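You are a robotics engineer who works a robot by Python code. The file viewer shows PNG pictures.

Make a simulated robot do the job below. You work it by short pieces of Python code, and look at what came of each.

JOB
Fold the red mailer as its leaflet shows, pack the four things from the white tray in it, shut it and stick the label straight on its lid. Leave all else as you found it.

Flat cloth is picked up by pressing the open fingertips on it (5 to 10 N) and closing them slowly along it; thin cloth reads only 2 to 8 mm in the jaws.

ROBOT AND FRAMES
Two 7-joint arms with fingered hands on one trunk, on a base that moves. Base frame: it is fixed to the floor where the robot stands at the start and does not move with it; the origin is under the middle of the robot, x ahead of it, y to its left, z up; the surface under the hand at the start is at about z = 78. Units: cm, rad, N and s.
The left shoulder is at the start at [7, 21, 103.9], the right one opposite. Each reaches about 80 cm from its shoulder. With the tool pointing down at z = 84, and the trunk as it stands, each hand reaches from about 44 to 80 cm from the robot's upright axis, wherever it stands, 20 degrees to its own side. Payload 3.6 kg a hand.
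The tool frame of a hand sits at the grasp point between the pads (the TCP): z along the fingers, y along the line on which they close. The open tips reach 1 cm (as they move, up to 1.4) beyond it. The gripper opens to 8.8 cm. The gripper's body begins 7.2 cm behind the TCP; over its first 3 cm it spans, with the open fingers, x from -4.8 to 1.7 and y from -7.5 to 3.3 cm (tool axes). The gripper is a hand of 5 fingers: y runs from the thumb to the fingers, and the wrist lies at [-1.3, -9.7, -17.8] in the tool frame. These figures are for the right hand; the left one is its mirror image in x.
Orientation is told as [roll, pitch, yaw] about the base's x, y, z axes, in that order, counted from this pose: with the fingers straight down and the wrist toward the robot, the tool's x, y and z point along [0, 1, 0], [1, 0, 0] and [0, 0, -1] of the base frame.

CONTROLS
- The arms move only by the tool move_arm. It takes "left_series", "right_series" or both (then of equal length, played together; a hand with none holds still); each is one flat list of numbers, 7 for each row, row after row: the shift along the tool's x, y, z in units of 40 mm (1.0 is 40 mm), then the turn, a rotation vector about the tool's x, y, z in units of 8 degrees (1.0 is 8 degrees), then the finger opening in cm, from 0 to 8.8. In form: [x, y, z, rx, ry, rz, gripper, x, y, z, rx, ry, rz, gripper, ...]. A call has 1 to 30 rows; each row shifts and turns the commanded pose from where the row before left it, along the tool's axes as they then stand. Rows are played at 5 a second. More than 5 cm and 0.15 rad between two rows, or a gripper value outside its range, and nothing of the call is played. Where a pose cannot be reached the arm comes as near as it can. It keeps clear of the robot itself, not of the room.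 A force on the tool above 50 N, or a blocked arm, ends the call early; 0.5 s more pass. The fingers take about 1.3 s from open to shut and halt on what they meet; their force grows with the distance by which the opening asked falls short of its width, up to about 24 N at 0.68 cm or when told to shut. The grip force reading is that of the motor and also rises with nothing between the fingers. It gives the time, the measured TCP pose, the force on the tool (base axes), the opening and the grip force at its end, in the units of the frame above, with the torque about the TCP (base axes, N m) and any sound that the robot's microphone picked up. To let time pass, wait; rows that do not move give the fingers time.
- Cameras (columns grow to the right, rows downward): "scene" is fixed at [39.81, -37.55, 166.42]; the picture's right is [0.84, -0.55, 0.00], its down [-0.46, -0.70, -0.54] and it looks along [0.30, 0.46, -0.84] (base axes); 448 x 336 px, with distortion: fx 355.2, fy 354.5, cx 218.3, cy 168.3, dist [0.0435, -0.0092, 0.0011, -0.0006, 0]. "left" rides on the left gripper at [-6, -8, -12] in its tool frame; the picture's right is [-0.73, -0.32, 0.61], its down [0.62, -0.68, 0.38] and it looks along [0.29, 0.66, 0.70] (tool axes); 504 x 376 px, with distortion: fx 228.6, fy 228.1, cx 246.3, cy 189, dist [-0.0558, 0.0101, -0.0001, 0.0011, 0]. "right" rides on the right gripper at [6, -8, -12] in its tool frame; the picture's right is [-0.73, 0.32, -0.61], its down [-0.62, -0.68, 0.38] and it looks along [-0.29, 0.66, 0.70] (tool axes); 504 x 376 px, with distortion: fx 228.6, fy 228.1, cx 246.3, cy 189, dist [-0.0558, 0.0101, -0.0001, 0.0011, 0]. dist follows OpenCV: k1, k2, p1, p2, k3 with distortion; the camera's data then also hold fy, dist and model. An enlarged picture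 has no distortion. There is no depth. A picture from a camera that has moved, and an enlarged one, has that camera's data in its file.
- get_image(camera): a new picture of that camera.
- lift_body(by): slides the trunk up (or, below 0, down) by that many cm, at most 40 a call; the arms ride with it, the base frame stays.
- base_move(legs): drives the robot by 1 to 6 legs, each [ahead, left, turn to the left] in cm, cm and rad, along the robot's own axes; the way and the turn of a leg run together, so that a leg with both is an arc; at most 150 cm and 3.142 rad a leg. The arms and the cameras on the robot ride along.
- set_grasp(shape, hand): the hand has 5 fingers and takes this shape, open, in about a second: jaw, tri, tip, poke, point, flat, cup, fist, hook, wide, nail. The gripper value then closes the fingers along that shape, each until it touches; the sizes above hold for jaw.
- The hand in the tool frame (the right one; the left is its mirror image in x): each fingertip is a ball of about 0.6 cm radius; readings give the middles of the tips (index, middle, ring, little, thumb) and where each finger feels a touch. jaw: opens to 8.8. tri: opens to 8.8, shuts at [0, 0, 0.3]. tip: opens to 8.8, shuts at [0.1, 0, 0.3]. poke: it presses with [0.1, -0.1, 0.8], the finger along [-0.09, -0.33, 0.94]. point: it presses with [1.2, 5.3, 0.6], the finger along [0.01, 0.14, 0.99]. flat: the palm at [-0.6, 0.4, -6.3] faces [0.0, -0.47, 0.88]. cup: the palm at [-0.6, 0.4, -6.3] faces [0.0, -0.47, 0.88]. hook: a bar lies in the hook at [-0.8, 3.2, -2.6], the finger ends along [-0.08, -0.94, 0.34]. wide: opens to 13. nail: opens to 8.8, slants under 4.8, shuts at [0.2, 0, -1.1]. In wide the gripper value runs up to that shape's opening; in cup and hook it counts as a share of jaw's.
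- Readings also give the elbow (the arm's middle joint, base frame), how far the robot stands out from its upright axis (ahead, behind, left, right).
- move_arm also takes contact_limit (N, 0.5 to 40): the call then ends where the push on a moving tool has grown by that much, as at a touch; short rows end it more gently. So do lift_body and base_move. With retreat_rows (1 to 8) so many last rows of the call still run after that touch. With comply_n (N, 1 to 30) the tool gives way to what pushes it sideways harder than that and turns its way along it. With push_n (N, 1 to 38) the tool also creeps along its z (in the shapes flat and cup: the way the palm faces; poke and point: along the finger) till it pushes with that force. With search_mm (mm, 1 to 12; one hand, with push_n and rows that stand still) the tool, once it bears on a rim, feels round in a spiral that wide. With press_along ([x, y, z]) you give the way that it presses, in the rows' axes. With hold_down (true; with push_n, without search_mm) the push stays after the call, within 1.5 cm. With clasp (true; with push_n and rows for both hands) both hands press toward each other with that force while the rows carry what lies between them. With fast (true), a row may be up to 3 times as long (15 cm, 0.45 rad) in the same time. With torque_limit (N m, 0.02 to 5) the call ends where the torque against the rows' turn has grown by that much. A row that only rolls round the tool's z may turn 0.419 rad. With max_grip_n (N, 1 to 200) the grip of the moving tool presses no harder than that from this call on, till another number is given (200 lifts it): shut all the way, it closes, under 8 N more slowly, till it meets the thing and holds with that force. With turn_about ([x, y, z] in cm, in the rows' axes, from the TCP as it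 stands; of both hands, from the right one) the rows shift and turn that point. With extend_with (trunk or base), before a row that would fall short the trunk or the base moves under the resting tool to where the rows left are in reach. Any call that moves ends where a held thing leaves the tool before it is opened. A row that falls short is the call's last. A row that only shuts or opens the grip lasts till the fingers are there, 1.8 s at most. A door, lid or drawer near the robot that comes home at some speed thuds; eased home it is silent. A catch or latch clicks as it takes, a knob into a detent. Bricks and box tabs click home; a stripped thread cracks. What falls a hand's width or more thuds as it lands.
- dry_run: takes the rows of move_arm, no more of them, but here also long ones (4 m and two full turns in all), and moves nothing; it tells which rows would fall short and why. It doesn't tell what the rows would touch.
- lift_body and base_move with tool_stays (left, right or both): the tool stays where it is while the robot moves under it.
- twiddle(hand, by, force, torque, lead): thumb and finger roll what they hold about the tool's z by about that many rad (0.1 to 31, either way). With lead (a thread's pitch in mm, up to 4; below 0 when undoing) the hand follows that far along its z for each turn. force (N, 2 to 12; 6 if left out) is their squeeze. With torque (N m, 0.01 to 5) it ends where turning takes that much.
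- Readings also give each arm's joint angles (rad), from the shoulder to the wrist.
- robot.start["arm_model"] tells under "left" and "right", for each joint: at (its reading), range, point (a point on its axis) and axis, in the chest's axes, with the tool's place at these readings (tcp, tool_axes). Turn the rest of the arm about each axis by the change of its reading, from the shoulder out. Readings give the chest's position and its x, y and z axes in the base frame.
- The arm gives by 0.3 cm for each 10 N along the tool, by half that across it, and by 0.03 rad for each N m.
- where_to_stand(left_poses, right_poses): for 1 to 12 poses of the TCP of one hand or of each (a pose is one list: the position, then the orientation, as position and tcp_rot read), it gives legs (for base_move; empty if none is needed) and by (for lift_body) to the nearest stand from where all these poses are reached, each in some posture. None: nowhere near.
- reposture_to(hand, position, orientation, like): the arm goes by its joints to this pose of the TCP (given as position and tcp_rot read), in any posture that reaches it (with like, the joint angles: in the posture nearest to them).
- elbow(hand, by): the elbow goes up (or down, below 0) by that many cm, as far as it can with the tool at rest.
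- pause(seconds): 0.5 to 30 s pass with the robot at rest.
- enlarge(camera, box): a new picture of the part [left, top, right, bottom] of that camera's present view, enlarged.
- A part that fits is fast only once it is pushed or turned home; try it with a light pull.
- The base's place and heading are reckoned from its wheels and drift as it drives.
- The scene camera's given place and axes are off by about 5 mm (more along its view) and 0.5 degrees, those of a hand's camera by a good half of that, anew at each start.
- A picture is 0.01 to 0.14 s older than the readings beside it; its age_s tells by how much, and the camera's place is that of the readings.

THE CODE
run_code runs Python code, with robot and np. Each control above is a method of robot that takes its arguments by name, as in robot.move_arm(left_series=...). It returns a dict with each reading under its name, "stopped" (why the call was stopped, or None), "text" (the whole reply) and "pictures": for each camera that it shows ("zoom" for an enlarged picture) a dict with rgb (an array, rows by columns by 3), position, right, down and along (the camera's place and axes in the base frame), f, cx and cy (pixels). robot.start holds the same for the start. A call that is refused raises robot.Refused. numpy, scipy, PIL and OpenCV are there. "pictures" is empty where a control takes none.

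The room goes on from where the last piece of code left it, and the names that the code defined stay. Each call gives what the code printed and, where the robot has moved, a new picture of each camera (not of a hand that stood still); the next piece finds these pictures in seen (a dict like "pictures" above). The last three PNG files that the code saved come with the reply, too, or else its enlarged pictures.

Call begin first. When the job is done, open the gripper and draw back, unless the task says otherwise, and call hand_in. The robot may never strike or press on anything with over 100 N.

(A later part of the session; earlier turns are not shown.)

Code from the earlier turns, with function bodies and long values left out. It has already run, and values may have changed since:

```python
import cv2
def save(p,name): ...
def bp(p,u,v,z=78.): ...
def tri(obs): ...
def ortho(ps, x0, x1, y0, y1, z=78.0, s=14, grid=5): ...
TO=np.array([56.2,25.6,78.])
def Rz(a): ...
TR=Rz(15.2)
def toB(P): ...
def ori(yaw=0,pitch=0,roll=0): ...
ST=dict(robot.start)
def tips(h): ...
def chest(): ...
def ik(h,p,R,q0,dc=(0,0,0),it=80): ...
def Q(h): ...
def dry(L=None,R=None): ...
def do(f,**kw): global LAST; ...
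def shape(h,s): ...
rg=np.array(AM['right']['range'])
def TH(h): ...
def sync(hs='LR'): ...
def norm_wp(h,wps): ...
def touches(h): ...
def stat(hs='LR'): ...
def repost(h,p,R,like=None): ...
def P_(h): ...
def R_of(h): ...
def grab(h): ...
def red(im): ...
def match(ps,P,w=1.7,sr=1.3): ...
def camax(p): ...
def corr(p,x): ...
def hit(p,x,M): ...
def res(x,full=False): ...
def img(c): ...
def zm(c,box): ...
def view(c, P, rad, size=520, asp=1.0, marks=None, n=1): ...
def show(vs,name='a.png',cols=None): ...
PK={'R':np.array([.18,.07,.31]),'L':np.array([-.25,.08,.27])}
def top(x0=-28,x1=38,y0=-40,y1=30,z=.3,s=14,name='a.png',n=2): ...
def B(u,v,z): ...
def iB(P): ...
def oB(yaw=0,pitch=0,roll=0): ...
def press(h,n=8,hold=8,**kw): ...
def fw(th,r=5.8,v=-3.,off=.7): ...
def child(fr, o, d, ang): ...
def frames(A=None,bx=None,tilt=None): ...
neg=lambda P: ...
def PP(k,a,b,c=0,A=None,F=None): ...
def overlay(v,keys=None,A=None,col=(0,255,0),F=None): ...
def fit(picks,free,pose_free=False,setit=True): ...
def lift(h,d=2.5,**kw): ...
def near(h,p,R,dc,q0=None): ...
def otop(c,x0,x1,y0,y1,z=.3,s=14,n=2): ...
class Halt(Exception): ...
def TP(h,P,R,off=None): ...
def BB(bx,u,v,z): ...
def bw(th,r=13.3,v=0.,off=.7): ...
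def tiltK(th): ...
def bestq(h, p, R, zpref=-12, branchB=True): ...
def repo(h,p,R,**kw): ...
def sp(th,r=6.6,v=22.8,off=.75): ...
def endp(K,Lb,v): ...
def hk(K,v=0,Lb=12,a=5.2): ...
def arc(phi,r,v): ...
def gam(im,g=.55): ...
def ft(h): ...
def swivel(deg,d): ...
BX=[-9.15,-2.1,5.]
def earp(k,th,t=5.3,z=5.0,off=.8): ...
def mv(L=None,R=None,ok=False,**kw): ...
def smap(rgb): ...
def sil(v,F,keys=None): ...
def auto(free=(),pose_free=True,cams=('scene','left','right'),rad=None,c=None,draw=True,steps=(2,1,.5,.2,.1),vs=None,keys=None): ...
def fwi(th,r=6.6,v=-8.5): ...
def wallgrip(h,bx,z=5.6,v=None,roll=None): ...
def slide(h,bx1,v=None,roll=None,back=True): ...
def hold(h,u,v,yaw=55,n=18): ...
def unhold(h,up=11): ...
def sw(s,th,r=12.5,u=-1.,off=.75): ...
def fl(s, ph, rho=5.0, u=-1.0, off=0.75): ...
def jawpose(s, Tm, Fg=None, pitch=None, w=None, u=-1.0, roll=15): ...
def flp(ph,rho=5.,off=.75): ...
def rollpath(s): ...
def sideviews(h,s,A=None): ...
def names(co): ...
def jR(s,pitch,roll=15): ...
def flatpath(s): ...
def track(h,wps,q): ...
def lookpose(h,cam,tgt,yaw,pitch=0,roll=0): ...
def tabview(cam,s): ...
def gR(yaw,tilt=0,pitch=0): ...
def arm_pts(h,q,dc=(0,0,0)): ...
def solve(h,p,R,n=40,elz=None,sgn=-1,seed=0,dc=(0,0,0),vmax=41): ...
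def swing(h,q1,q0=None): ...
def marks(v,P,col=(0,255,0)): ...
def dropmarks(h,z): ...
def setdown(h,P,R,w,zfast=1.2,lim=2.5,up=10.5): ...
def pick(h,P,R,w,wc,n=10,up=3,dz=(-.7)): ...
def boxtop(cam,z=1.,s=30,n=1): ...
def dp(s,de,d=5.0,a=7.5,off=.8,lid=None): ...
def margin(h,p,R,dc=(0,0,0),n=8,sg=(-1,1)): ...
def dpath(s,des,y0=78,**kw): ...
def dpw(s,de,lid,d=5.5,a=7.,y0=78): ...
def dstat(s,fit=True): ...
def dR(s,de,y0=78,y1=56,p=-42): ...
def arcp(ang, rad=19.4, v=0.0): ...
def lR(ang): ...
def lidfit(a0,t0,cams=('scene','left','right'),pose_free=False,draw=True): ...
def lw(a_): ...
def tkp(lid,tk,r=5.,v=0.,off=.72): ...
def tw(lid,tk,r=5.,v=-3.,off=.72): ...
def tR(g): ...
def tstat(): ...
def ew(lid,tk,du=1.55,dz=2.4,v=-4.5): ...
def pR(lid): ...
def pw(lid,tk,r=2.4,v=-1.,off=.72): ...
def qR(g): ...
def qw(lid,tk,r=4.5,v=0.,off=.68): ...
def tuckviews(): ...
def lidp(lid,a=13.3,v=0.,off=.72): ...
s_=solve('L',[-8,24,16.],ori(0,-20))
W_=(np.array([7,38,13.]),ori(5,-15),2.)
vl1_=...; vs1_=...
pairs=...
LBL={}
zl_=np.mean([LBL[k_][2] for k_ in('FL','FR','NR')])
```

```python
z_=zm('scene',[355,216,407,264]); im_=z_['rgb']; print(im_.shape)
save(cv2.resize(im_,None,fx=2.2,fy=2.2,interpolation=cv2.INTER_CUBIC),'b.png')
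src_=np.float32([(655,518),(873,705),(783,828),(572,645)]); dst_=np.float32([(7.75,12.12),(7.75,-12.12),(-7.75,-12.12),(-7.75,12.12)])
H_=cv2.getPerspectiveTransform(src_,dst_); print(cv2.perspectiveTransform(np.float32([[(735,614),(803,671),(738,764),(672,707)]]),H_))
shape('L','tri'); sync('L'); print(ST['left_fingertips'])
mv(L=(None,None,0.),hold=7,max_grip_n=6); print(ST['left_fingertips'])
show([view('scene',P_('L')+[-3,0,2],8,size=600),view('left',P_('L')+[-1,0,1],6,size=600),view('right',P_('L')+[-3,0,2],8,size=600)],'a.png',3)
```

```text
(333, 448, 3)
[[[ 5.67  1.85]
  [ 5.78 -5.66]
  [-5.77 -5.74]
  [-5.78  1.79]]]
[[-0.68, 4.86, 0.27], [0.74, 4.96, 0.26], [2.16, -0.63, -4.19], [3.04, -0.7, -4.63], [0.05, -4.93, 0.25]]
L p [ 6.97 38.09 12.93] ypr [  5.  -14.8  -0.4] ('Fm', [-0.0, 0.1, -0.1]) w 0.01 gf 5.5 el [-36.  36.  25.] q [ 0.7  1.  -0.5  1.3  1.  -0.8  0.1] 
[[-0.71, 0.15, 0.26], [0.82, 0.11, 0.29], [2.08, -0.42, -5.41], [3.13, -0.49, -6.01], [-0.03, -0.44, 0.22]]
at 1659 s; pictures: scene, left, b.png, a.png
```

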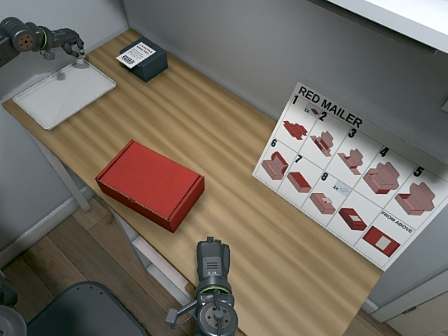

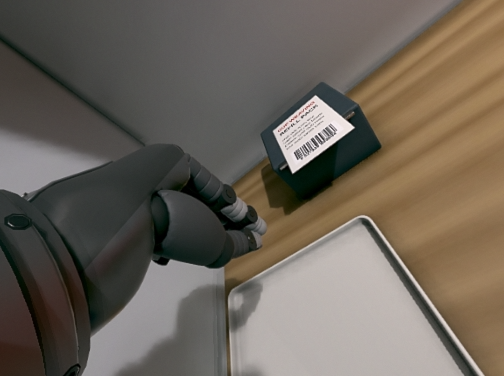

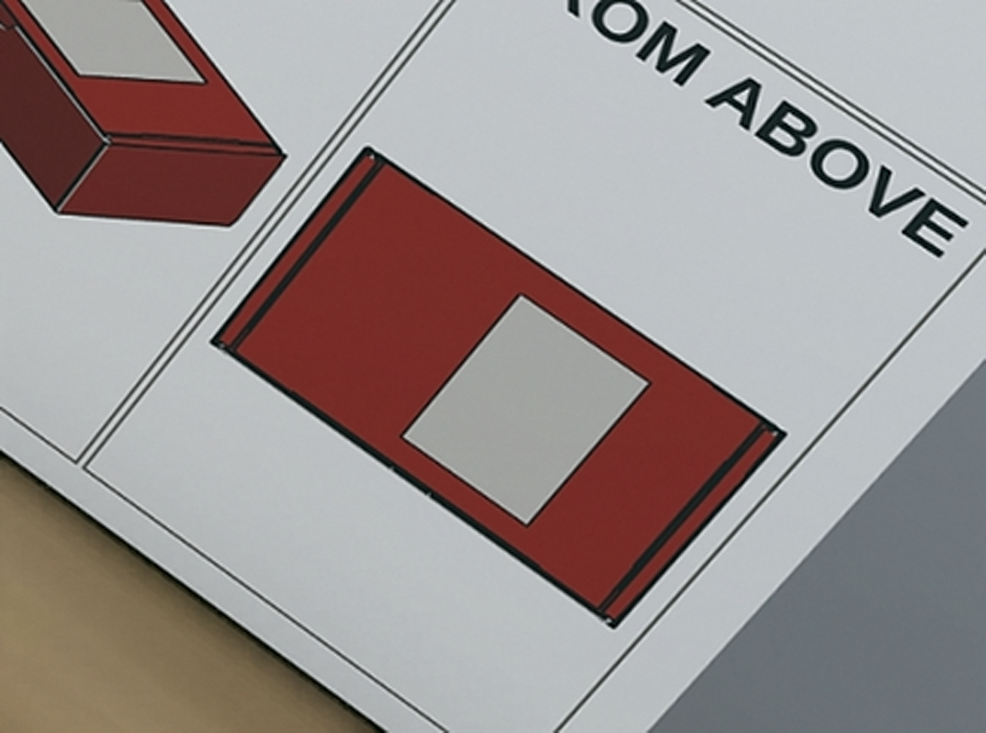

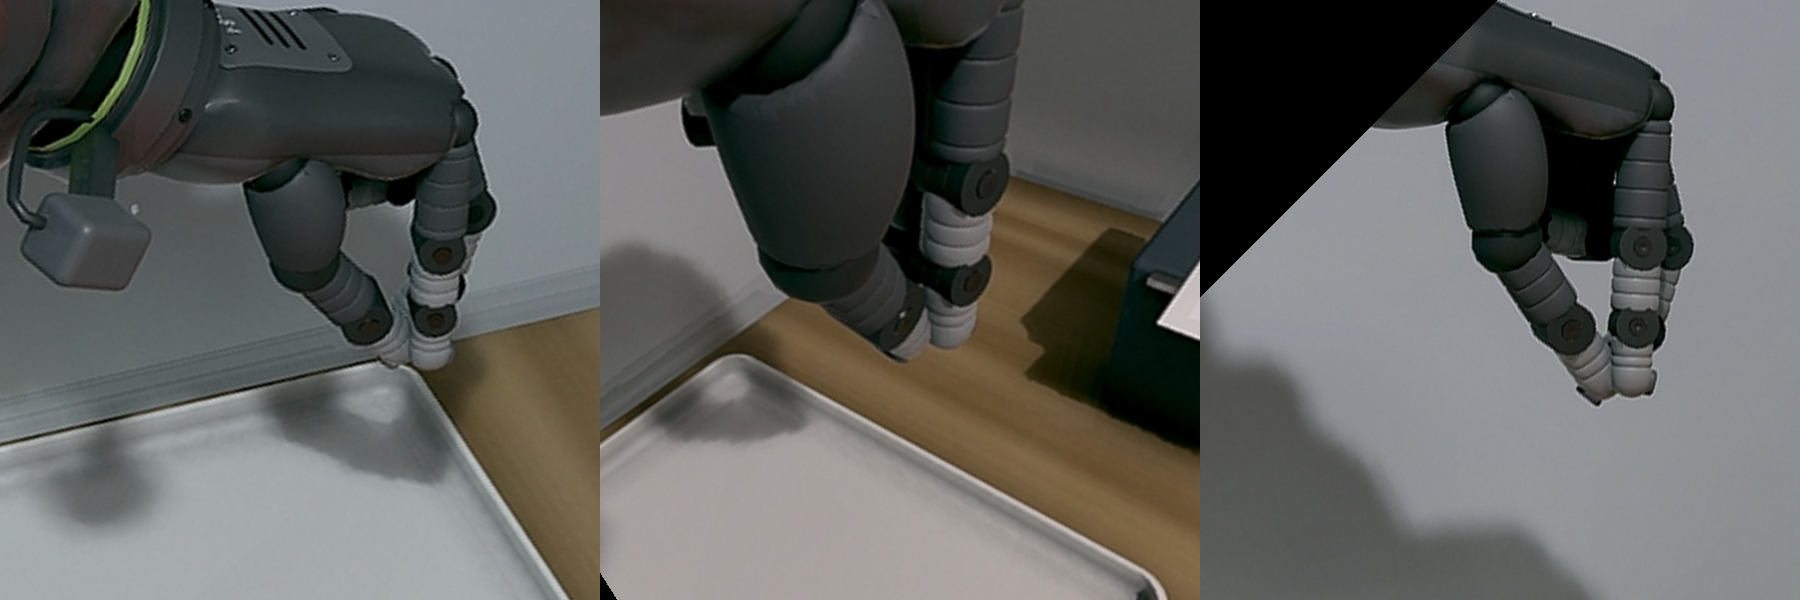

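```python
stat()
```

```text
L p [ 6.97 38.09 12.93] ypr [  5.  -14.8  -0.4] ('Fm', [-0.0, 0.1, -0.1]) w 0.01 gf 5.5 el [-36.  36.  25.] q [ 0.7  1.  -0.5  1.3  1.  -0.8  0.1] 
R p [-13.97 -36.19  14.18] ypr [ 45.  -30.1   0.3] ('Fm', [0.1, -0.1, -0.0]) w 0.01 gf 0.1 el [-49. -62.  37.] q [ 1.1  1.7 -1.6  2.2 -0.2  0.2  1.4]
at 1659 s; pictures: none, as the robot has not moved
```

```python
v1=view('left',(20,31.5,6),9,600); v2=view('scene',(22,31.5,6),10,600)
show([v1,v2],'a.png')
save(img('scene')['rgb'],'b.png')
print(chest())
```

```text
(array([-55.6 ,  -9.94,  37.1 ]), array([[ 1.  , -0.01,  0.  ],
       [ 0.01,  1.  ,  0.  ],
       [-0.  , -0.  ,  1.  ]]))
at 1659 s; pictures: a.png, b.png
```

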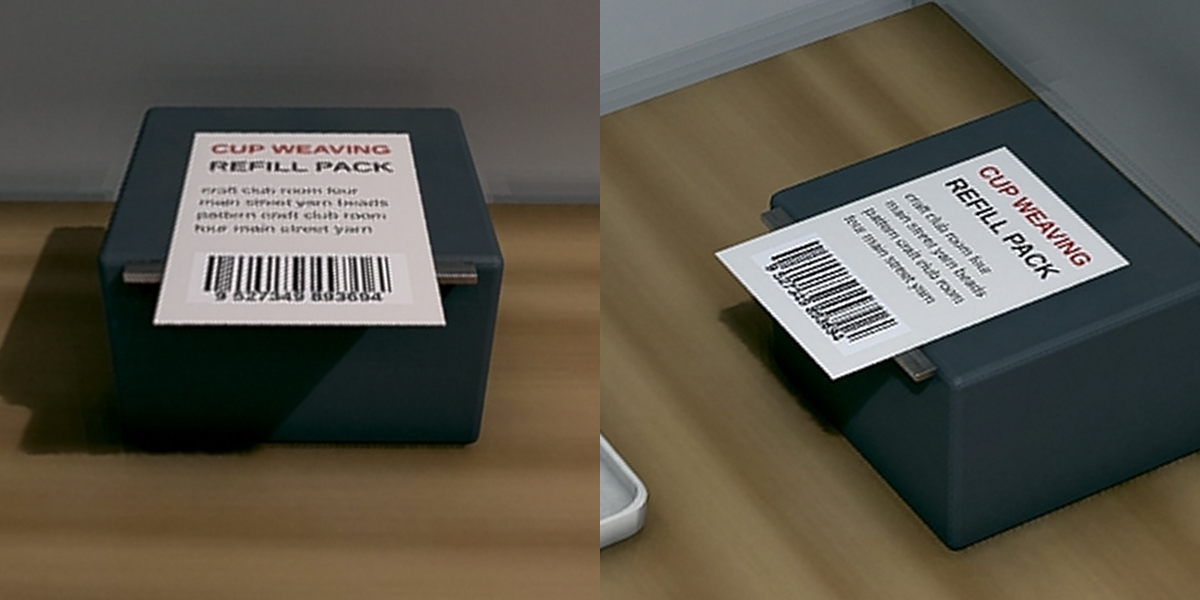

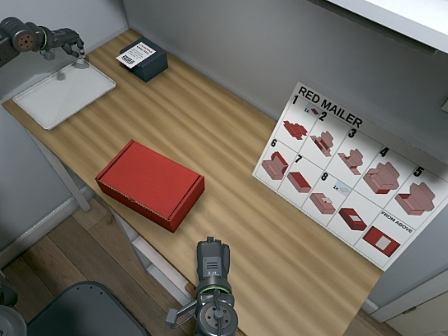

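```python
z1=zm('scene',[305,180,375,240]); z2=zm('scene',[350,200,420,265])
show([z1,z2],'a.png')
print(z1['rgb'].shape)
```

```text
(333, 448, 3)
at 1659 s; pictures: a.png
```

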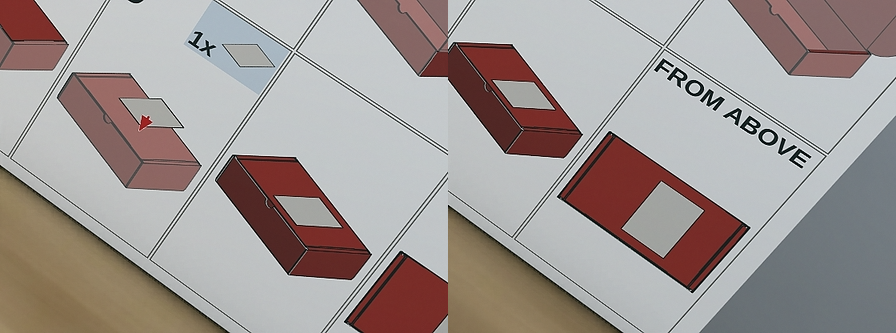

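```python
for dz in (0,-6,-10,-14):
  for pt in (-55,-62):
    s=solve('L',(18.1,31.5,7.35),ori(0,pt),n=15,dc=(0,0,dz),vmax=42)
    print(dz,pt,s[:2])
print()
for dz in (0,-6,-10,-14):
  for pt in (-62,-75):
    s=solve('L',B(-4.6,-1.95,10.5),ori(BX[2],pt),n=15,dc=(0,0,dz),vmax=42)
    print(dz,pt,s[:2])
```

```text
0 -55 [(np.float64(0.34), array([ 0.73,  0.28,  0.33,  0.63,  1.96, -0.48, -2.01]), array([-28.,  21.,  17.])), (np.float64(0.34), array([ 0.73,  0.28,  0.35,  0.63,  1.94, -0.49, -2.  ]), array([-28.,  21.,  17.]))]
0 -62 [(np.float64(0.36), array([ 0.83,  0.26,  0.57,  0.41,  2.04, -0.69, -2.35]), array([-26.,  21.,  19.])), (np.float64(0.36), array([ 0.82,  0.26,  0.56,  0.41,  2.05, -0.69, -2.35]), array([-26.,  21.,  19.]))]
-6 -55 [(np.float64(0.28), array([ 0.65,  0.41,  0.04,  0.93,  1.79, -0.29, -1.48]), array([-30.,  24.,  11.])), (np.float64(0.27), array([ 0.66,  0.38,  0.11,  0.93,  1.7 , -0.32, -1.45]), array([-30.,  23.,  10.]))]
-6 -62 [(np.float64(0.27), array([ 0.68,  0.27,  0.34,  0.84,  1.92, -0.47, -1.9 ]), array([-28.,  20.,  10.])), (np.float64(0.27), array([ 0.68,  0.27,  0.33,  0.84,  1.94, -0.46, -1.9 ]), array([-29.,  20.,  10.]))]
-10 -55 [(np.float64(0.26), array([ 0.69,  0.62, -0.31,  1.05,  1.67, -0.1 , -0.99]), array([-31.,  28.,   9.])), (np.float64(0.26), array([ 0.68,  0.62, -0.3 ,  1.05,  1.66, -0.11, -0.98]), array([-31.,  28.,   9.]))]
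-10 -62 [(np.float64(0.23), array([ 0.66,  0.34,  0.2 ,  0.99,  1.81, -0.36, -1.61]), array([-29.,  22.,   6.]))]
-14 -55 [(np.float64(0.26), array([ 0.81,  0.8 , -0.61,  1.14, -0.01, -0.07,  0.97]), array([-31.,  32.,   9.])), (np.float64(0.26), array([ 0.8 ,  0.79, -0.6 ,  1.14,  0.06, -0.07,  0.9 ]), array([-31.,  32.,   9.]))]
-14 -62 [(np.float64(0.2), array([ 0.66,  0.39,  0.14,  1.1 ,  1.53, -0.32, -1.25]), array([-29.,  23.,   3.]))]

0 -62 [(np.float64(0.14), array([-0.19, -0.1 , -0.83,  1.84, -1.82, -0.93,  1.42]), array([-53.,   6.,   7.])), (np.float64(0.12), array([-0.21, -0.12, -0.81,  1.84, -1.85, -0.9 ,  1.43]), array([-53.,   5.,   7.]))]
0 -75 [(np.float64(0.17), array([-0.09, -0.02, -0.9 ,  1.69, -2.04, -1.08,  1.7 ]), array([-50.,   8.,   6.])), (np.float64(0.14), array([-0.18, -0.1 , -0.79,  1.69, -2.19, -0.97,  1.77]), array([-52.,   6.,   7.]))]
-6 -62 [(np.float64(0.1), array([-0.09, -0.08, -0.91,  2.  , -1.62, -1.02,  1.16]), array([-50.,   6.,   1.])), (np.float64(-0.01), array([-0.23, -0.19, -0.81,  2.  , -1.75, -0.83,  1.18]), array([-54.,   3.,   2.]))]
-6 -75 [(np.float64(0.11), array([-0.03,  0.01, -0.96,  1.88, -1.88, -1.07,  1.45]), array([-48.,   9.,   0.])), (np.float64(0.1), array([-0.14, -0.08, -0.85,  1.88, -2.02, -0.93,  1.52]), array([-51.,   6.,   1.]))]
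-10 -62 [(np.float64(0.03), array([-0.05, -0.11, -0.93,  2.09, -1.54, -1.04,  0.99]), array([-49.,   5.,  -3.])), (np.float64(0.03), array([ 0.  , -0.07, -0.97,  2.09, -1.5 , -1.12,  1.  ]), array([-47.,   6.,  -3.]))]
-10 -75 [(np.float64(0.06), array([-0.09, -0.08, -0.9 ,  1.98, -1.89, -0.93,  1.33]), array([-50.,   6.,  -3.])), (np.float64(0.05), array([-0.1 , -0.09, -0.89,  1.98, -1.9 , -0.92,  1.33]), array([-50.,   6.,  -3.]))]
-14 -62 [(np.float64(-0.1), array([ 0.11, -0.09, -1.01,  2.16, -1.4 , -1.22,  0.85]), array([-44.,   6.,  -7.])), (np.float64(-0.12), array([ 0.13, -0.08, -1.02,  2.16, -1.39, -1.23,  0.86]), array([-44.,   6.,  -7.]))]
-14 -75 [(np.float64(0.01), array([-0.01, -0.09, -0.94,  2.07, -1.75, -0.97,  1.14]), array([-48.,   6.,  -7.])), (np.float64(-0.03), array([ 0.13,  0.01, -1.04,  2.07, -1.64, -1.14,  1.12]), array([-44.,   9.,  -7.]))]
at 1659 s; pictures: none, as the robot has not moved
```

```python
print(rg)
def solve2(h,p,R,n=30,dc=(0,0,0),seed=0):
    rs=np.random.RandomState(seed); sol=[]
    for i in range(n):
        q0=np.array([.5,.7,-.4,1.4,0,0,0])+rs.randn(7)*np.array([.5,.4,.7,.2,1.6,.7,1.6])
        q,e,el=ik(h,np.array(p,float),R,np.clip(q0,rg[:,0]+.05,rg[:,1]-.05),dc=dc,it=60)
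        if e<3e-3 and q[1]<1.6:
            m=np.minimum(q-rg[:,0],rg[:,1]-q); m[3]=1
            sol.append((round(float(min(m.min(),.5)),2),np.round(q,2).tolist(),np.round(el).tolist()))
    sol.sort(key=lambda s:-s[0]); return sol
PU=lambda yaw,pt: ori(yaw,pt)@Rz(180)
for dz in (0,-8):
  for pt in (-90,-100):
    print(dz,pt)
    for s in solve2('L',(18.1,31.5,7.35),PU(0,pt),dc=(0,0,dz))[:3]: print('  pick',s)
    for s in solve2('L',B(-4.6,-1.95,10),PU(BX[2],pt+15),dc=(0,0,dz))[:3]: print('  place',s)
```

```text
[[-1.15  2.97]
 [-0.4   2.57]
 [-2.57  2.57]
 [ 0.03  2.51]
 [-2.86  2.86]
 [-1.41  1.41]
 [-3.    3.  ]]
0 -90
  pick (0.5, [0.86, 0.65, -0.76, 0.87, -2.21, 0.53, 0.03], [-28.0, 28.0, 22.0])
  pick (0.5, [0.86, 0.65, -0.76, 0.87, -2.21, 0.53, 0.03], [-28.0, 28.0, 22.0])
  pick (0.5, [0.78, 0.56, -0.46, 0.87, -2.34, 0.62, -0.11], [-29.0, 27.0, 20.0])
  place (0.11, [1.84, -0.14, -2.22, 1.97, -2.11, 1.31, 2.47], [-20.0, 5.0, 43.0])
  place (0.1, [1.83, -0.13, -2.22, 1.97, -2.12, 1.32, 2.47], [-19.0, 5.0, 43.0])
  place (0.09, [1.83, -0.13, -2.22, 1.97, 1.02, -1.32, -0.68], [-19.0, 5.0, 43.0])
0 -100
  pick (0.5, [0.7, 0.53, -0.39, 0.87, -2.29, 0.4, -0.22], [-30.0, 26.0, 18.0])
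  pick (0.5, [1.11, 0.76, -1.56, 0.87, 0.22, -0.1, -1.8], [-27.0, 30.0, 26.0])
  pick (0.5, [0.82, 0.67, -0.84, 0.87, -2.24, 0.26, 0.12], [-29.0, 29.0, 21.0])
  place (0.08, [1.9, -0.31, -2.35, 1.97, 0.98, -1.34, -0.46], [-21.0, -0.0, 45.0])
  place (0.07, [1.92, -0.33, -2.36, 1.97, -2.15, 1.32, 2.69], [-21.0, -0.0, 45.0])
  place (0.07, [1.92, -0.33, -2.36, 1.97, 1.0, -1.32, -0.45], [-22.0, -1.0, 45.0])
-8 -90
  pick (0.5, [0.92, 0.74, -0.72, 1.08, -2.27, 0.73, 0.14], [-29.0, 31.0, 16.0])
  pick (0.49, [1.59, 0.83, -2.07, 1.08, -1.86, 0.27, 0.64], [-27.0, 32.0, 28.0])
  pick (0.48, [0.83, 0.64, -0.46, 1.08, -2.38, 0.82, 0.02], [-29.0, 29.0, 14.0])
  place (0.15, [2.09, -0.09, -2.12, 2.06, 1.24, -1.26, -0.76], [-22.0, 6.0, 43.0])
  place (0.11, [2.05, -0.07, -2.1, 2.06, 1.22, -1.31, -0.77], [-21.0, 7.0, 42.0])
  place (0.11, [2.05, -0.07, -2.1, 2.06, -1.92, 1.3, 2.37], [-21.0, 7.0, 42.0])
-8 -100
  pick (0.5, [1.22, 0.89, -1.5, 1.11, 0.71, -0.28, -2.31], [-29.0, 33.0, 22.0])
  pick (0.5, [0.85, 0.77, -0.76, 1.11, -2.35, 0.48, 0.26], [-30.0, 31.0, 15.0])
  pick (0.5, [1.42, 0.88, -1.87, 1.11, 0.45, -0.2, -1.83], [-28.0, 33.0, 25.0])
  place (0.1, [2.14, -0.23, -2.21, 2.08, -2.0, 1.31, 2.58], [-23.0, 2.0, 43.0])
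  place (0.08, [2.11, -0.21, -2.19, 2.08, 1.13, -1.34, -0.58], [-23.0, 3.0, 43.0])
  place (0.06, [2.1, -0.2, -2.19, 2.08, -2.01, 1.35, 2.56], [-23.0, 3.0, 43.0])
at 1659 s; pictures: none, as the robot has not moved
```

```python
print(toB(chest()[0]),TR,TO,{k:ST[k] for k in ST if 'base' in k or 'stands' in k or 'trunk' in k or 'chest' in k})
def solve3(h,p,R,q0,dc=(0,0,0),n=8):
    rs=np.random.RandomState(1); sol=[]
    for i in range(n):
        q,e,el=ik(h,np.array(p,float),R,np.clip(np.array(q0)+rs.randn(7)*.35,rg[:,0]+.05,rg[:,1]-.05),dc=dc,it=80)
        if e<3e-3:
            m=np.minimum(q-rg[:,0],rg[:,1]-q); m[3]=rg[3,1]-q[3]
            sol.append((round(float(min(m.min(),.5)),2),np.round(q,2).tolist(),np.round(el).tolist()))
    sol.sort(key=lambda s:-s[0]); return sol[:1]
q0=[.8,.5,-.8,1.4,-2.2,.7,0.3]
for dc in [(0,0,0),(0,0,8),(-10,0,0),(-18,0,0),(-10,-12,0),(-18,-12,0),(-18,0,-8),(0,-20,0)]:
    for ry in (0,-25):
        print(dc,ry,solve3('L',B(-4.6,-1.95,10),PU(BX[2]+ry,-78),q0,dc=dc))
```

```text
[  5.15   1.43 115.1 ] [[ 0.97 -0.26  0.  ]
 [ 0.26  0.97  0.  ]
 [ 0.    0.    1.  ]] [56.2 25.6 78. ] {'trunk travel left (down, up)': [-68.4, 25.6], 'stands out': [66.2, 26.7, 54.4, 58.2], 'chest position': [5.15, 1.43, 115.1], 'chest axes': [[0.962, 0.2732, -0.002], [-0.2732, 0.962, -0.0001], [0.0019, 0.0006, 1.0]]}
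(0, 0, 0) 0 [(0.13, [1.89, -0.21, -2.28, 1.98, -2.11, 1.28, 2.55], [-20.0, 3.0, 45.0])]
(0, 0, 0) -25 [(0.13, [1.71, 0.13, -2.2, 2.17, -2.55, 1.28, 2.13], [-18.0, 13.0, 40.0])]
(0, 0, 8) 0 [(0.12, [1.68, -0.28, -2.43, 1.82, -2.25, 1.26, 2.62], [-20.0, 1.0, 46.0])]
(0, 0, 8) -25 [(0.06, [1.34, 0.22, -2.14, 2.0, -2.81, 1.33, 1.96], [-20.0, 16.0, 37.0])]
(-10, 0, 0) 0 [(0.15, [1.7, -0.03, -2.16, 1.67, -2.21, 1.26, 2.15], [-28.0, 8.0, 40.0])]
(-10, 0, 0) -25 [(0.16, [1.33, 0.34, -1.76, 1.86, -2.6, 1.26, 1.5], [-30.0, 19.0, 29.0])]
(-18, 0, 0) 0 [(0.16, [1.48, 0.03, -1.92, 1.34, -2.33, 1.26, 1.77], [-36.0, 10.0, 33.0])]
(-18, 0, 0) -25 [(0.21, [1.1, 0.28, -1.4, 1.54, -2.64, 1.2, 1.08], [-40.0, 17.0, 24.0])]
(-10, -12, 0) 0 [(0.1, [1.62, 0.41, -2.1, 1.95, -2.46, 1.32, 2.02], [-30.0, 9.0, 37.0])]
(-10, -12, 0) -25 [(0.1, [0.76, 0.67, -1.1, 2.06, -2.73, 1.32, 0.94], [-41.0, 16.0, 19.0])]
(-18, -12, 0) 0 [(0.09, [1.3, 0.44, -1.66, 1.63, -2.56, 1.33, 1.57], [-39.0, 10.0, 29.0])]
(-18, -12, 0) -25 [(0.23, [0.88, 0.56, -1.1, 1.73, -2.62, 1.18, 0.81], [-45.0, 13.0, 21.0])]
(-18, 0, -8) 0 [(0.16, [1.73, 0.03, -1.98, 1.43, -2.1, 1.25, 1.77], [-36.0, 10.0, 33.0])]
(-18, 0, -8) -25 [(0.15, [1.35, 0.31, -1.48, 1.63, -2.42, 1.26, 1.14], [-38.0, 18.0, 23.0])]
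(0, -20, 0) 0 [(0.07, [1.85, 0.53, -2.48, 2.39, -2.64, 1.34, 2.38], [-22.0, 5.0, 43.0])]
(0, -20, 0) -25 [(0.07, [0.25, 0.96, -0.73, 2.44, -2.79, 1.29, 0.87], [-42.0, 15.0, 19.0])]
at 1659 s; pictures: none, as the robot has not moved
```

```python
for dc in [(0,0,12),(0,0,18),(0,0,24),(-10,0,12),(-10,0,20)]:
    for ry in (0,-25):
      for pt in (-78,-88):
        print(dc,ry,pt,solve3('L',B(-4.6,-1.95,10),PU(BX[2]+ry,pt),[.5,.3,-.8,1.4,-2.4,.9,0.3],dc=dc))
    Rr=ori(65,-25); p,_=TP('R',B(5,-2,8),Rr,PK['R'])
    print('   R',solve('R',p,Rr,n=8,dc=dc)[:1])
```

```text
(0, 0, 12) 0 -78 [(0.11, [1.5, -0.23, -2.43, 1.71, -2.37, 1.31, 2.56], [-20.0, 2.0, 45.0])]
(0, 0, 12) 0 -88 []
(0, 0, 12) -25 -78 [(0.04, [1.38, 0.09, -2.32, 1.89, -2.82, 1.23, 2.15], [-19.0, 12.0, 41.0])]
(0, 0, 12) -25 -88 []
   R [(np.float64(0.4), array([ 0.43,  0.32, -0.63,  1.37,  1.33, -0.76, -0.99]), array([-34., -39.,  23.]))]
(0, 0, 18) 0 -78 [(0.06, [1.21, -0.13, -2.34, 1.51, -2.6, 1.36, 2.4], [-21.0, 5.0, 43.0])]
(0, 0, 18) 0 -88 []
(0, 0, 18) -25 -78 [(0.02, [1.36, -0.09, -2.55, 1.7, -2.84, 1.11, 2.39], [-20.0, 7.0, 46.0])]
(0, 0, 18) -25 -88 []
   R [(np.float64(0.36), array([ 0.35,  0.1 , -0.34,  1.13,  1.25, -0.88, -1.34]), array([-36., -33.,  27.]))]
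(0, 0, 24) 0 -78 [(0.14, [1.01, -0.14, -2.33, 1.26, -2.72, 1.26, 2.34], [-25.0, 5.0, 43.0])]
(0, 0, 24) 0 -88 [(0.07, [0.97, -0.24, -2.48, 1.16, -2.78, 1.34, 2.48], [-26.0, 2.0, 43.0])]
(0, 0, 24) -25 -78 []
(0, 0, 24) -25 -88 []
   R [(np.float64(0.29), array([ 0.44,  0.05, -0.36,  0.76,  1.48, -0.8 , -1.68]), array([-33., -31.,  34.]))]
(-10, 0, 12) 0 -78 [(0.09, [1.19, 0.03, -1.97, 1.4, -2.65, 1.32, 1.96], [-31.0, 10.0, 37.0])]
(-10, 0, 12) 0 -88 [(0.1, [1.29, -0.1, -2.25, 1.37, -2.65, 1.32, 2.25], [-30.0, 6.0, 39.0])]
(-10, 0, 12) -25 -78 [(0.04, [1.14, 0.26, -1.89, 1.59, -2.83, 1.06, 1.6], [-32.0, 17.0, 36.0])]
(-10, 0, 12) -25 -88 []
   R [(np.float64(0.35), array([ 0.75,  0.03, -0.36,  0.67,  1.37, -0.92, -1.43]), array([-36., -31.,  28.]))]
(-10, 0, 20) 0 -78 [(0.13, [1.03, -0.07, -2.04, 1.09, -2.74, 1.14, 1.99], [-34.0, 7.0, 40.0])]
(-10, 0, 20) 0 -88 [(0.16, [1.09, -0.21, -2.37, 1.02, -2.71, 1.15, 2.29], [-34.0, 3.0, 42.0])]
(-10, 0, 20) -25 -78 [(0.02, [1.2, 0.04, -2.3, 1.31, -2.84, 0.83, 1.99], [-31.0, 11.0, 44.0])]
(-10, 0, 20) -25 -88 []
   R []
at 1659 s; pictures: none, as the robot has not moved
```

```python
mv(L=[(np.array([4,22,26.]),ori(5,-25),0)],contact_limit=8)
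pT=np.array([8,22,24.]); RT=PU(0,-90)
ss=[]
for sd,q0 in enumerate([[1.5,.7,-1.9,1.3,-1.9,.5,.9],[1.2,.7,-1.5,1.3,-2.1,.7,.6]]):
    q,e,el=ik('L',pT,RT,np.array(q0),it=80); print(q.round(2),e,el.round(0)); ss.append(q)
swing('L',ss[0])
```

```text
L p [ 3.93 21.94 25.9 ] ypr [  5.1 -25.1   0.6] ('F', [0.4, 0.4, 0.1]) w 0.01 gf 5.8 el [-35.  35.  24.] q [ 0.7  0.9 -0.4  2.   0.5 -1.2  0.7] 
[ 1.78  1.1  -1.94  1.85 -2.37  0.78  1.16] 3.304590179878066e-05 [-33.  37.  40.]
[ 1.35  1.12 -1.41  1.85 -2.39  0.92  0.97] 1.4457400282906672e-05 [-34.  38.  34.]
[ 4. 22. 26.] [-35.  35.  25.]
[ 9. 20. 35.] [-33.  35.  27.]
[ 9. 14. 42.] [-32.  36.  30.]
[ 7.  6. 41.] [-31.  36.  33.]
[ 6.  4. 34.] [-32.  36.  35.]
[ 7. 10. 26.] [-32.  37.  37.]
[ 8. 22. 24.] [-33.  37.  40.]
at 1668 s; pictures: scene, left
```

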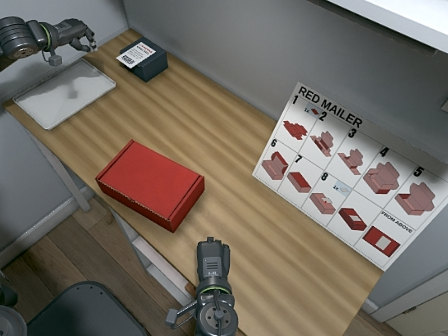

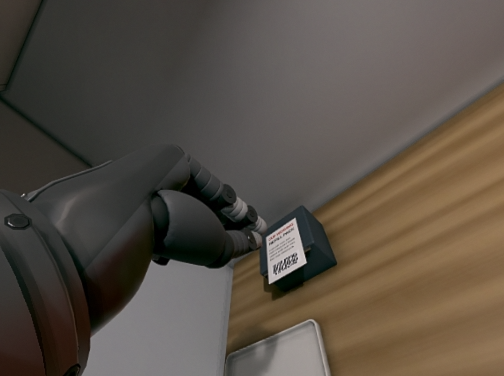

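```python
repost('L',pT,RT,ss[0]); print(chest()[0]); print(tips('L'))
dry(L=[(np.array([12,31.5,8.5]),PU(0,-90),3),(np.array([18.1,31.5,7.35]),PU(0,-90),3),(np.array([10,31.5,13]),PU(0,-90),3),(np.array([2,15,18]),PU(5,-85),3),(B(-4.6,-1.95,16),PU(BX[2],-78),3),(B(-4.6,-1.95,10),PU(BX[2],-78),3),(B(-9,-1.95,10),PU(BX[2],-78),3)])
```

```text
code227:1: UserWarning: Gimbal lock detected. Setting third angle to zero since it is not possible to uniquely determine all angles.
  repost('L',pT,RT,ss[0]); print(chest()[0]); print(tips('L'))
L p [ 8.   22.03 23.99] ypr [  41.    89.8 -138.9] ('F', [-0.2, 1.1, 0.0]) w 0.01 gf 6.1 el [-33.  38.  38.] q [ 1.6  1.1 -1.8  1.9 -2.4  0.8  1.1] 
[-55.72  -9.93  37.5 ]
[[ 8.26 22.74 23.84]
 [ 8.29 21.21 23.88]
 [ 2.51 19.97 24.36]
 [ 1.98 18.91 24.46]
 [ 8.22 22.06 24.43]]
every row is in reach
left fingertips at the last pose, as now bent (base frame): [[43.9, 9.8, 87.8], [44.6, 8.5, 87.8], [40.1, 4.8, 89.5], [40.3, 3.8, 89.7], [44.2, 9.2, 88.4]]
at 1671 s; pictures: scene, left
```

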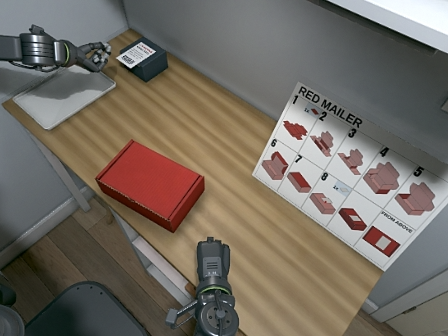

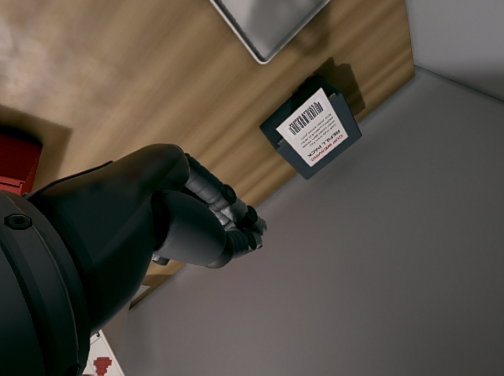

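```python
import warnings; warnings.filterwarnings('ignore')
mv(L=[(np.array([10,31.5,14.]),PU(0,-90),2.6),(np.array([13,31.5,8.]),PU(0,-90),2.6)],contact_limit=5,hold=3)
print(tips('L'))
LC=np.array([[17.0,35.41,7.35],[17.0,27.63,7.35],[28.55,27.63,7.35],[28.55,35.41,7.35]])
v1=view('left',(19,31.5,7),9,600); v2=view('scene',(19,31.5,7),12,600)
show([marks(v1,np.vstack([LC,tips('L')[[0,1,4]]])),marks(v2,np.vstack([LC,tips('L')[[0,1,4]]]))],'a.png')
```

```text
L p [13.16 31.68  7.78] ypr [  16.4   89.9 -163.7] ('Fm', [0.3, -0.1, 0.3]) w 2.36 gf 0.0 el [-30.  35.  31.] q [ 1.3  1.  -1.8  1.2 -2.5  0.3  1.1] 
[[13.51 32.37  5.97]
 [13.4  30.83  5.86]
 [ 8.51 29.64  8.33]
 [ 7.9  28.56  8.44]
 [13.45 31.56  9.77]]
at 1680 s; pictures: scene, left, a.png
```

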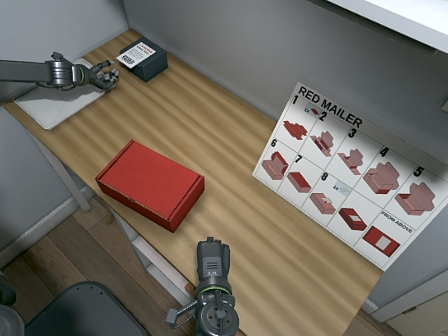

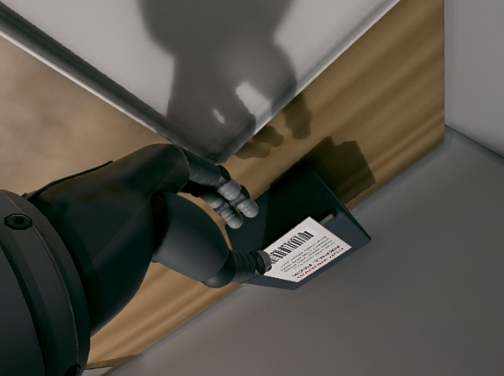

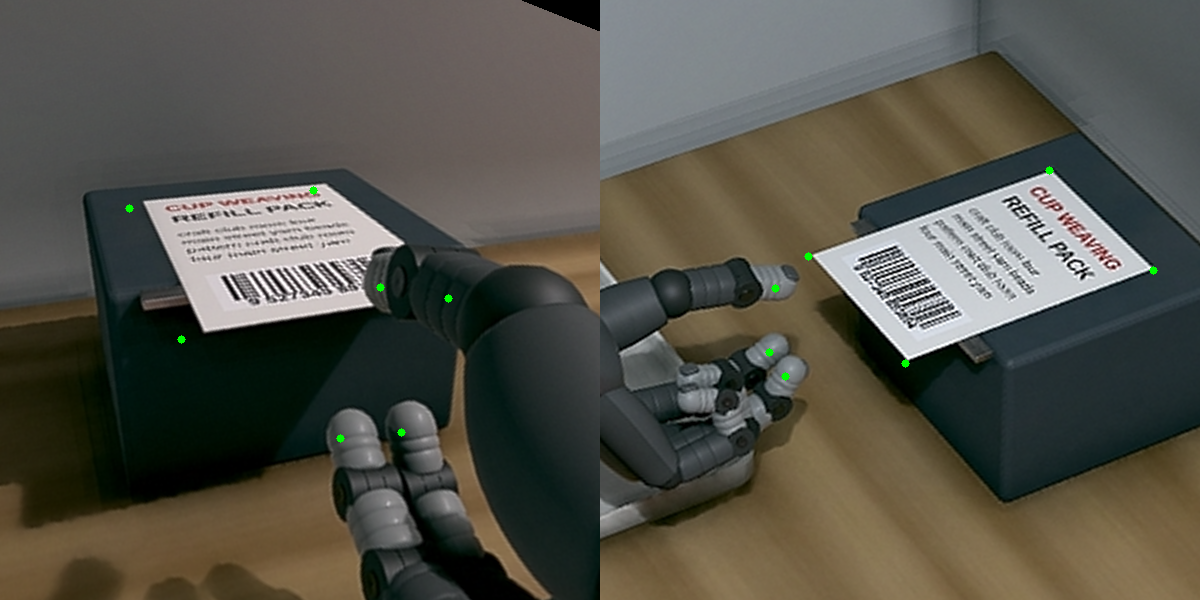

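```python
mv(L=[(np.array([15,31.35,7.5]),PU(0,-90),2.6),(np.array([17.85,31.35,7.5]),PU(0,-90),2.6)],contact_limit=2,step=1,hold=3)
print(tips('L'))
v1=view('left',(19,31.5,7),6,600); v2=view('scene',(19,31.5,7),7,600)
show([marks(v1,np.vstack([LC,tips('L')[[0,1,4]]])),marks(v2,np.vstack([LC,tips('L')[[0,1,4]]]))],'a.png')
```

```text
L p [17.95 31.3   7.64] ypr [  24.8   89.8 -155.3] ('Fm', [0.2, -0.1, -0.0]) w 2.36 gf 0.0 el [-25.  30.  33.] q [ 1.4  0.7 -2.2  0.9 -2.1  0.1  1. ] 
[[18.31 31.99  5.83]
 [18.2  30.45  5.72]
 [13.3  29.26  8.19]
 [12.7  28.18  8.29]
 [18.25 31.18  9.63]]
at 1684 s; pictures: scene, left, a.png
```

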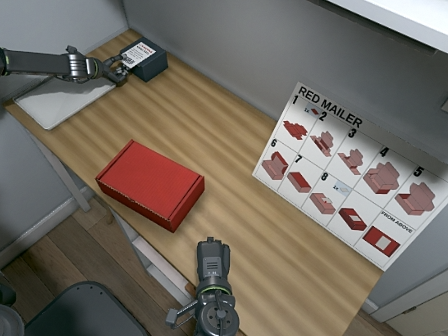

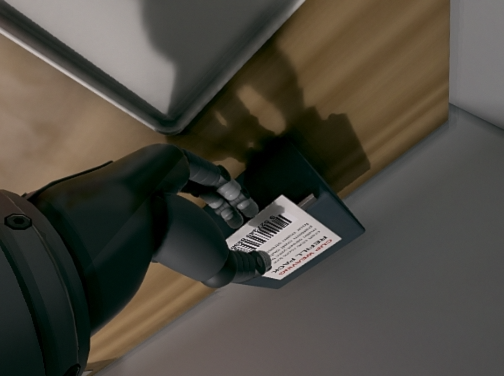

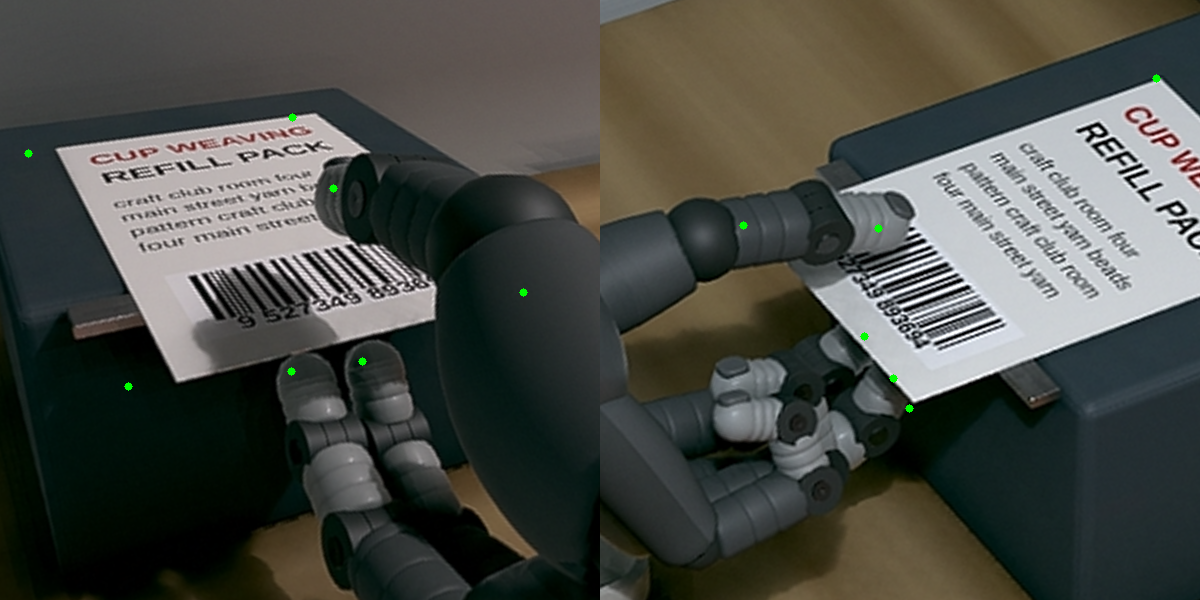

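```python
p=np.array([17.7,31.2,7.5])
mv(L=[(p,PU(0,-90),1.2)],contact_limit=3,step=1,hold=2)
v1=view('left',(19,31.5,7),5,500)
mv(L=[(p,PU(0,-90),0)],contact_limit=5,max_grip_n=5,hold=6)
print(tips('L'))
v2=view('left',(19,31.5,7),5,500); v3=view('scene',(20,31.5,7),8,500)
show([v1,v2,v3],'a.png')
```

```text
L p [17.61 31.17  7.52] ypr [  23.9   89.8 -156.2] ('Fm', [0.2, 0.1, 0.2]) w 1.1 gf 0.0 el [-26.  30.  32.] q [ 1.4  0.7 -2.1  0.9 -2.2  0.1  1. ] 
L p [17.62 31.16  7.53] ypr [  22.9   89.9 -157.2] ('Fm', [0.1, 0.0, 0.0]) w 0.0 gf 5.3 el [-26.  30.  32.] q [ 1.4  0.7 -2.1  0.9 -2.2  0.1  1. ] {'i': [17.9, 31.9, 7.7], 'm': [17.9, 30.5, 7.4], 't': [17.9, 31.2, 7.6]}
[[18.01 31.94  7.21]
 [17.93 30.47  7.08]
 [12.38 29.08  8.14]
 [11.79 28.06  8.05]
 [17.9  31.13  8.13]]
at 1687 s; pictures: scene, left, a.png
```

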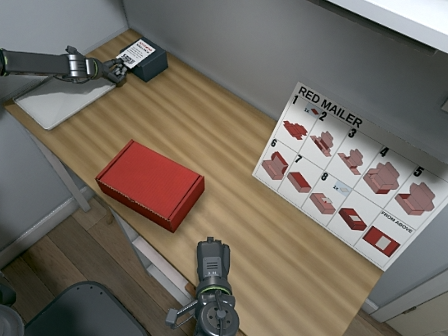

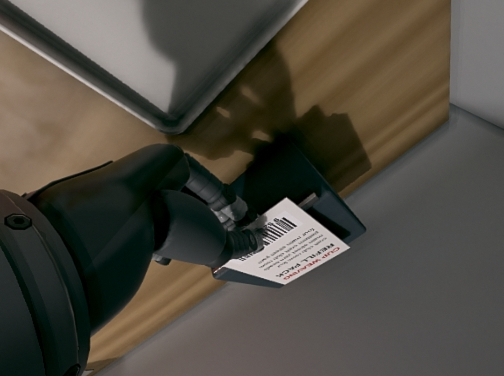

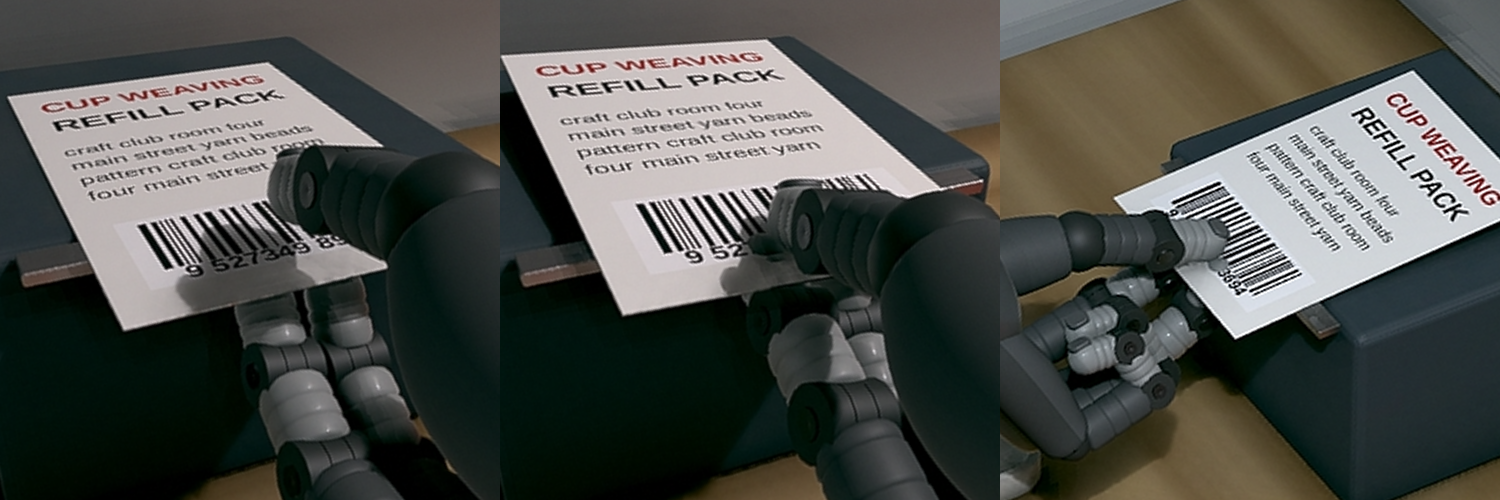

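```python
mv(L=[(p+[-.7,0,1.],PU(0,-90),0),(p+[-3,0,3.],PU(0,-90),0)],contact_limit=2.5,step=.7,hold=2)
v2=view('left',tips('L')[4]+[4,0,0],8,600); v3=view('scene',(20,31.5,8),11,600)
show([v2,v3],'a.png')
```

```text
L p [14.68 31.13 10.56] ypr [  27.7   89.8 -152.3] ('Fm', [0.5, 0.1, 0.2]) w 0.0 gf 5.1 el [-29.  34.  34.] q [ 1.4  0.9 -1.9  1.2 -2.4  0.3  1.1] {'i': [15.1, 31.8, 10.6], 'm': [15.0, 30.4, 10.6], 't': [15.0, 31.2, 10.7]}
at 1689 s; pictures: scene, left, a.png
```

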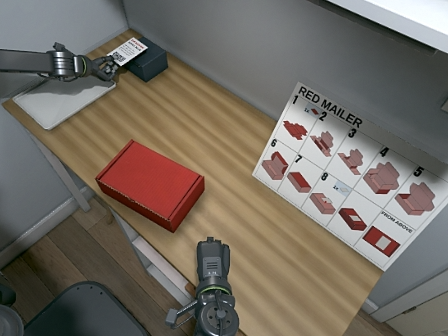

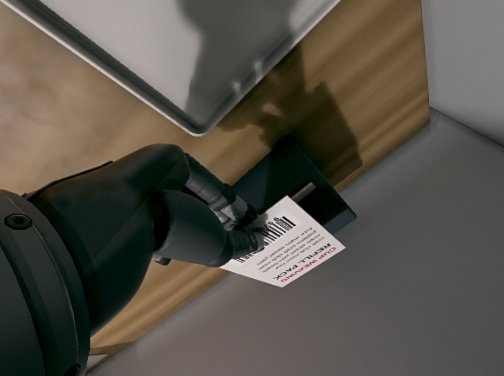

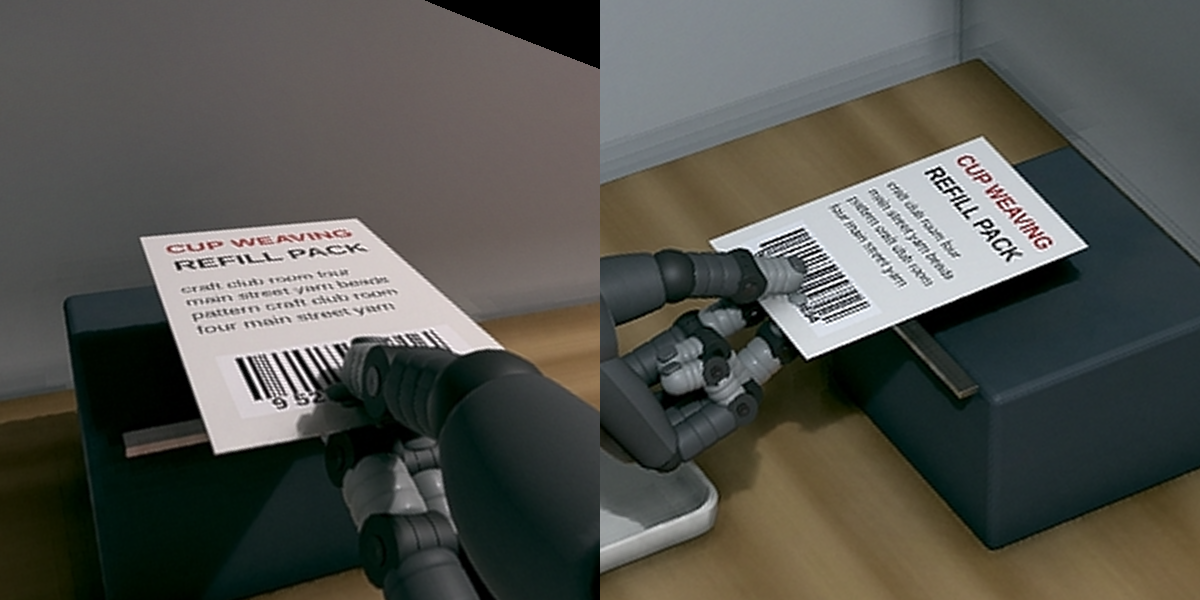

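```python
LIM0=img('left')['rgb'].copy()
mv(L=[(np.array([8,29,16.]),PU(0,-90),0),(np.array([0,12,18.]),PU(5,-86),0),(B(-4.6,-1.95,17),PU(BX[2],-80),0)],contact_limit=4,step=1.5,rstep=3,hold=2)
print(Q('L'),chest()[0])
v2=view('left',tips('L')[4]+[4,0,-2],11,600); v3=view('scene',B(0,0,10),16,600)
show([v2,v3],'a.png')
```

```text
L p [-11.98 -12.01  16.93] ypr [-168.8   80.2    0.1] ('Fm', [-0.1, 0.2, -0.1]) w 0.0 gf 5.0 el [-21.   6.  48.] q [ 2.  -0.1 -2.1  2.1 -2.   1.4  2.5] {'i': [-11.8, -11.3, 17.0], 'm': [-11.5, -12.7, 16.8], 't': [-11.7, -11.9, 17.1]}
[ 1.97 -0.1  -2.12  2.07 -2.05  1.42  2.46] [-55.61  -9.99  37.51]
at 1713 s; pictures: scene, left, a.png
```

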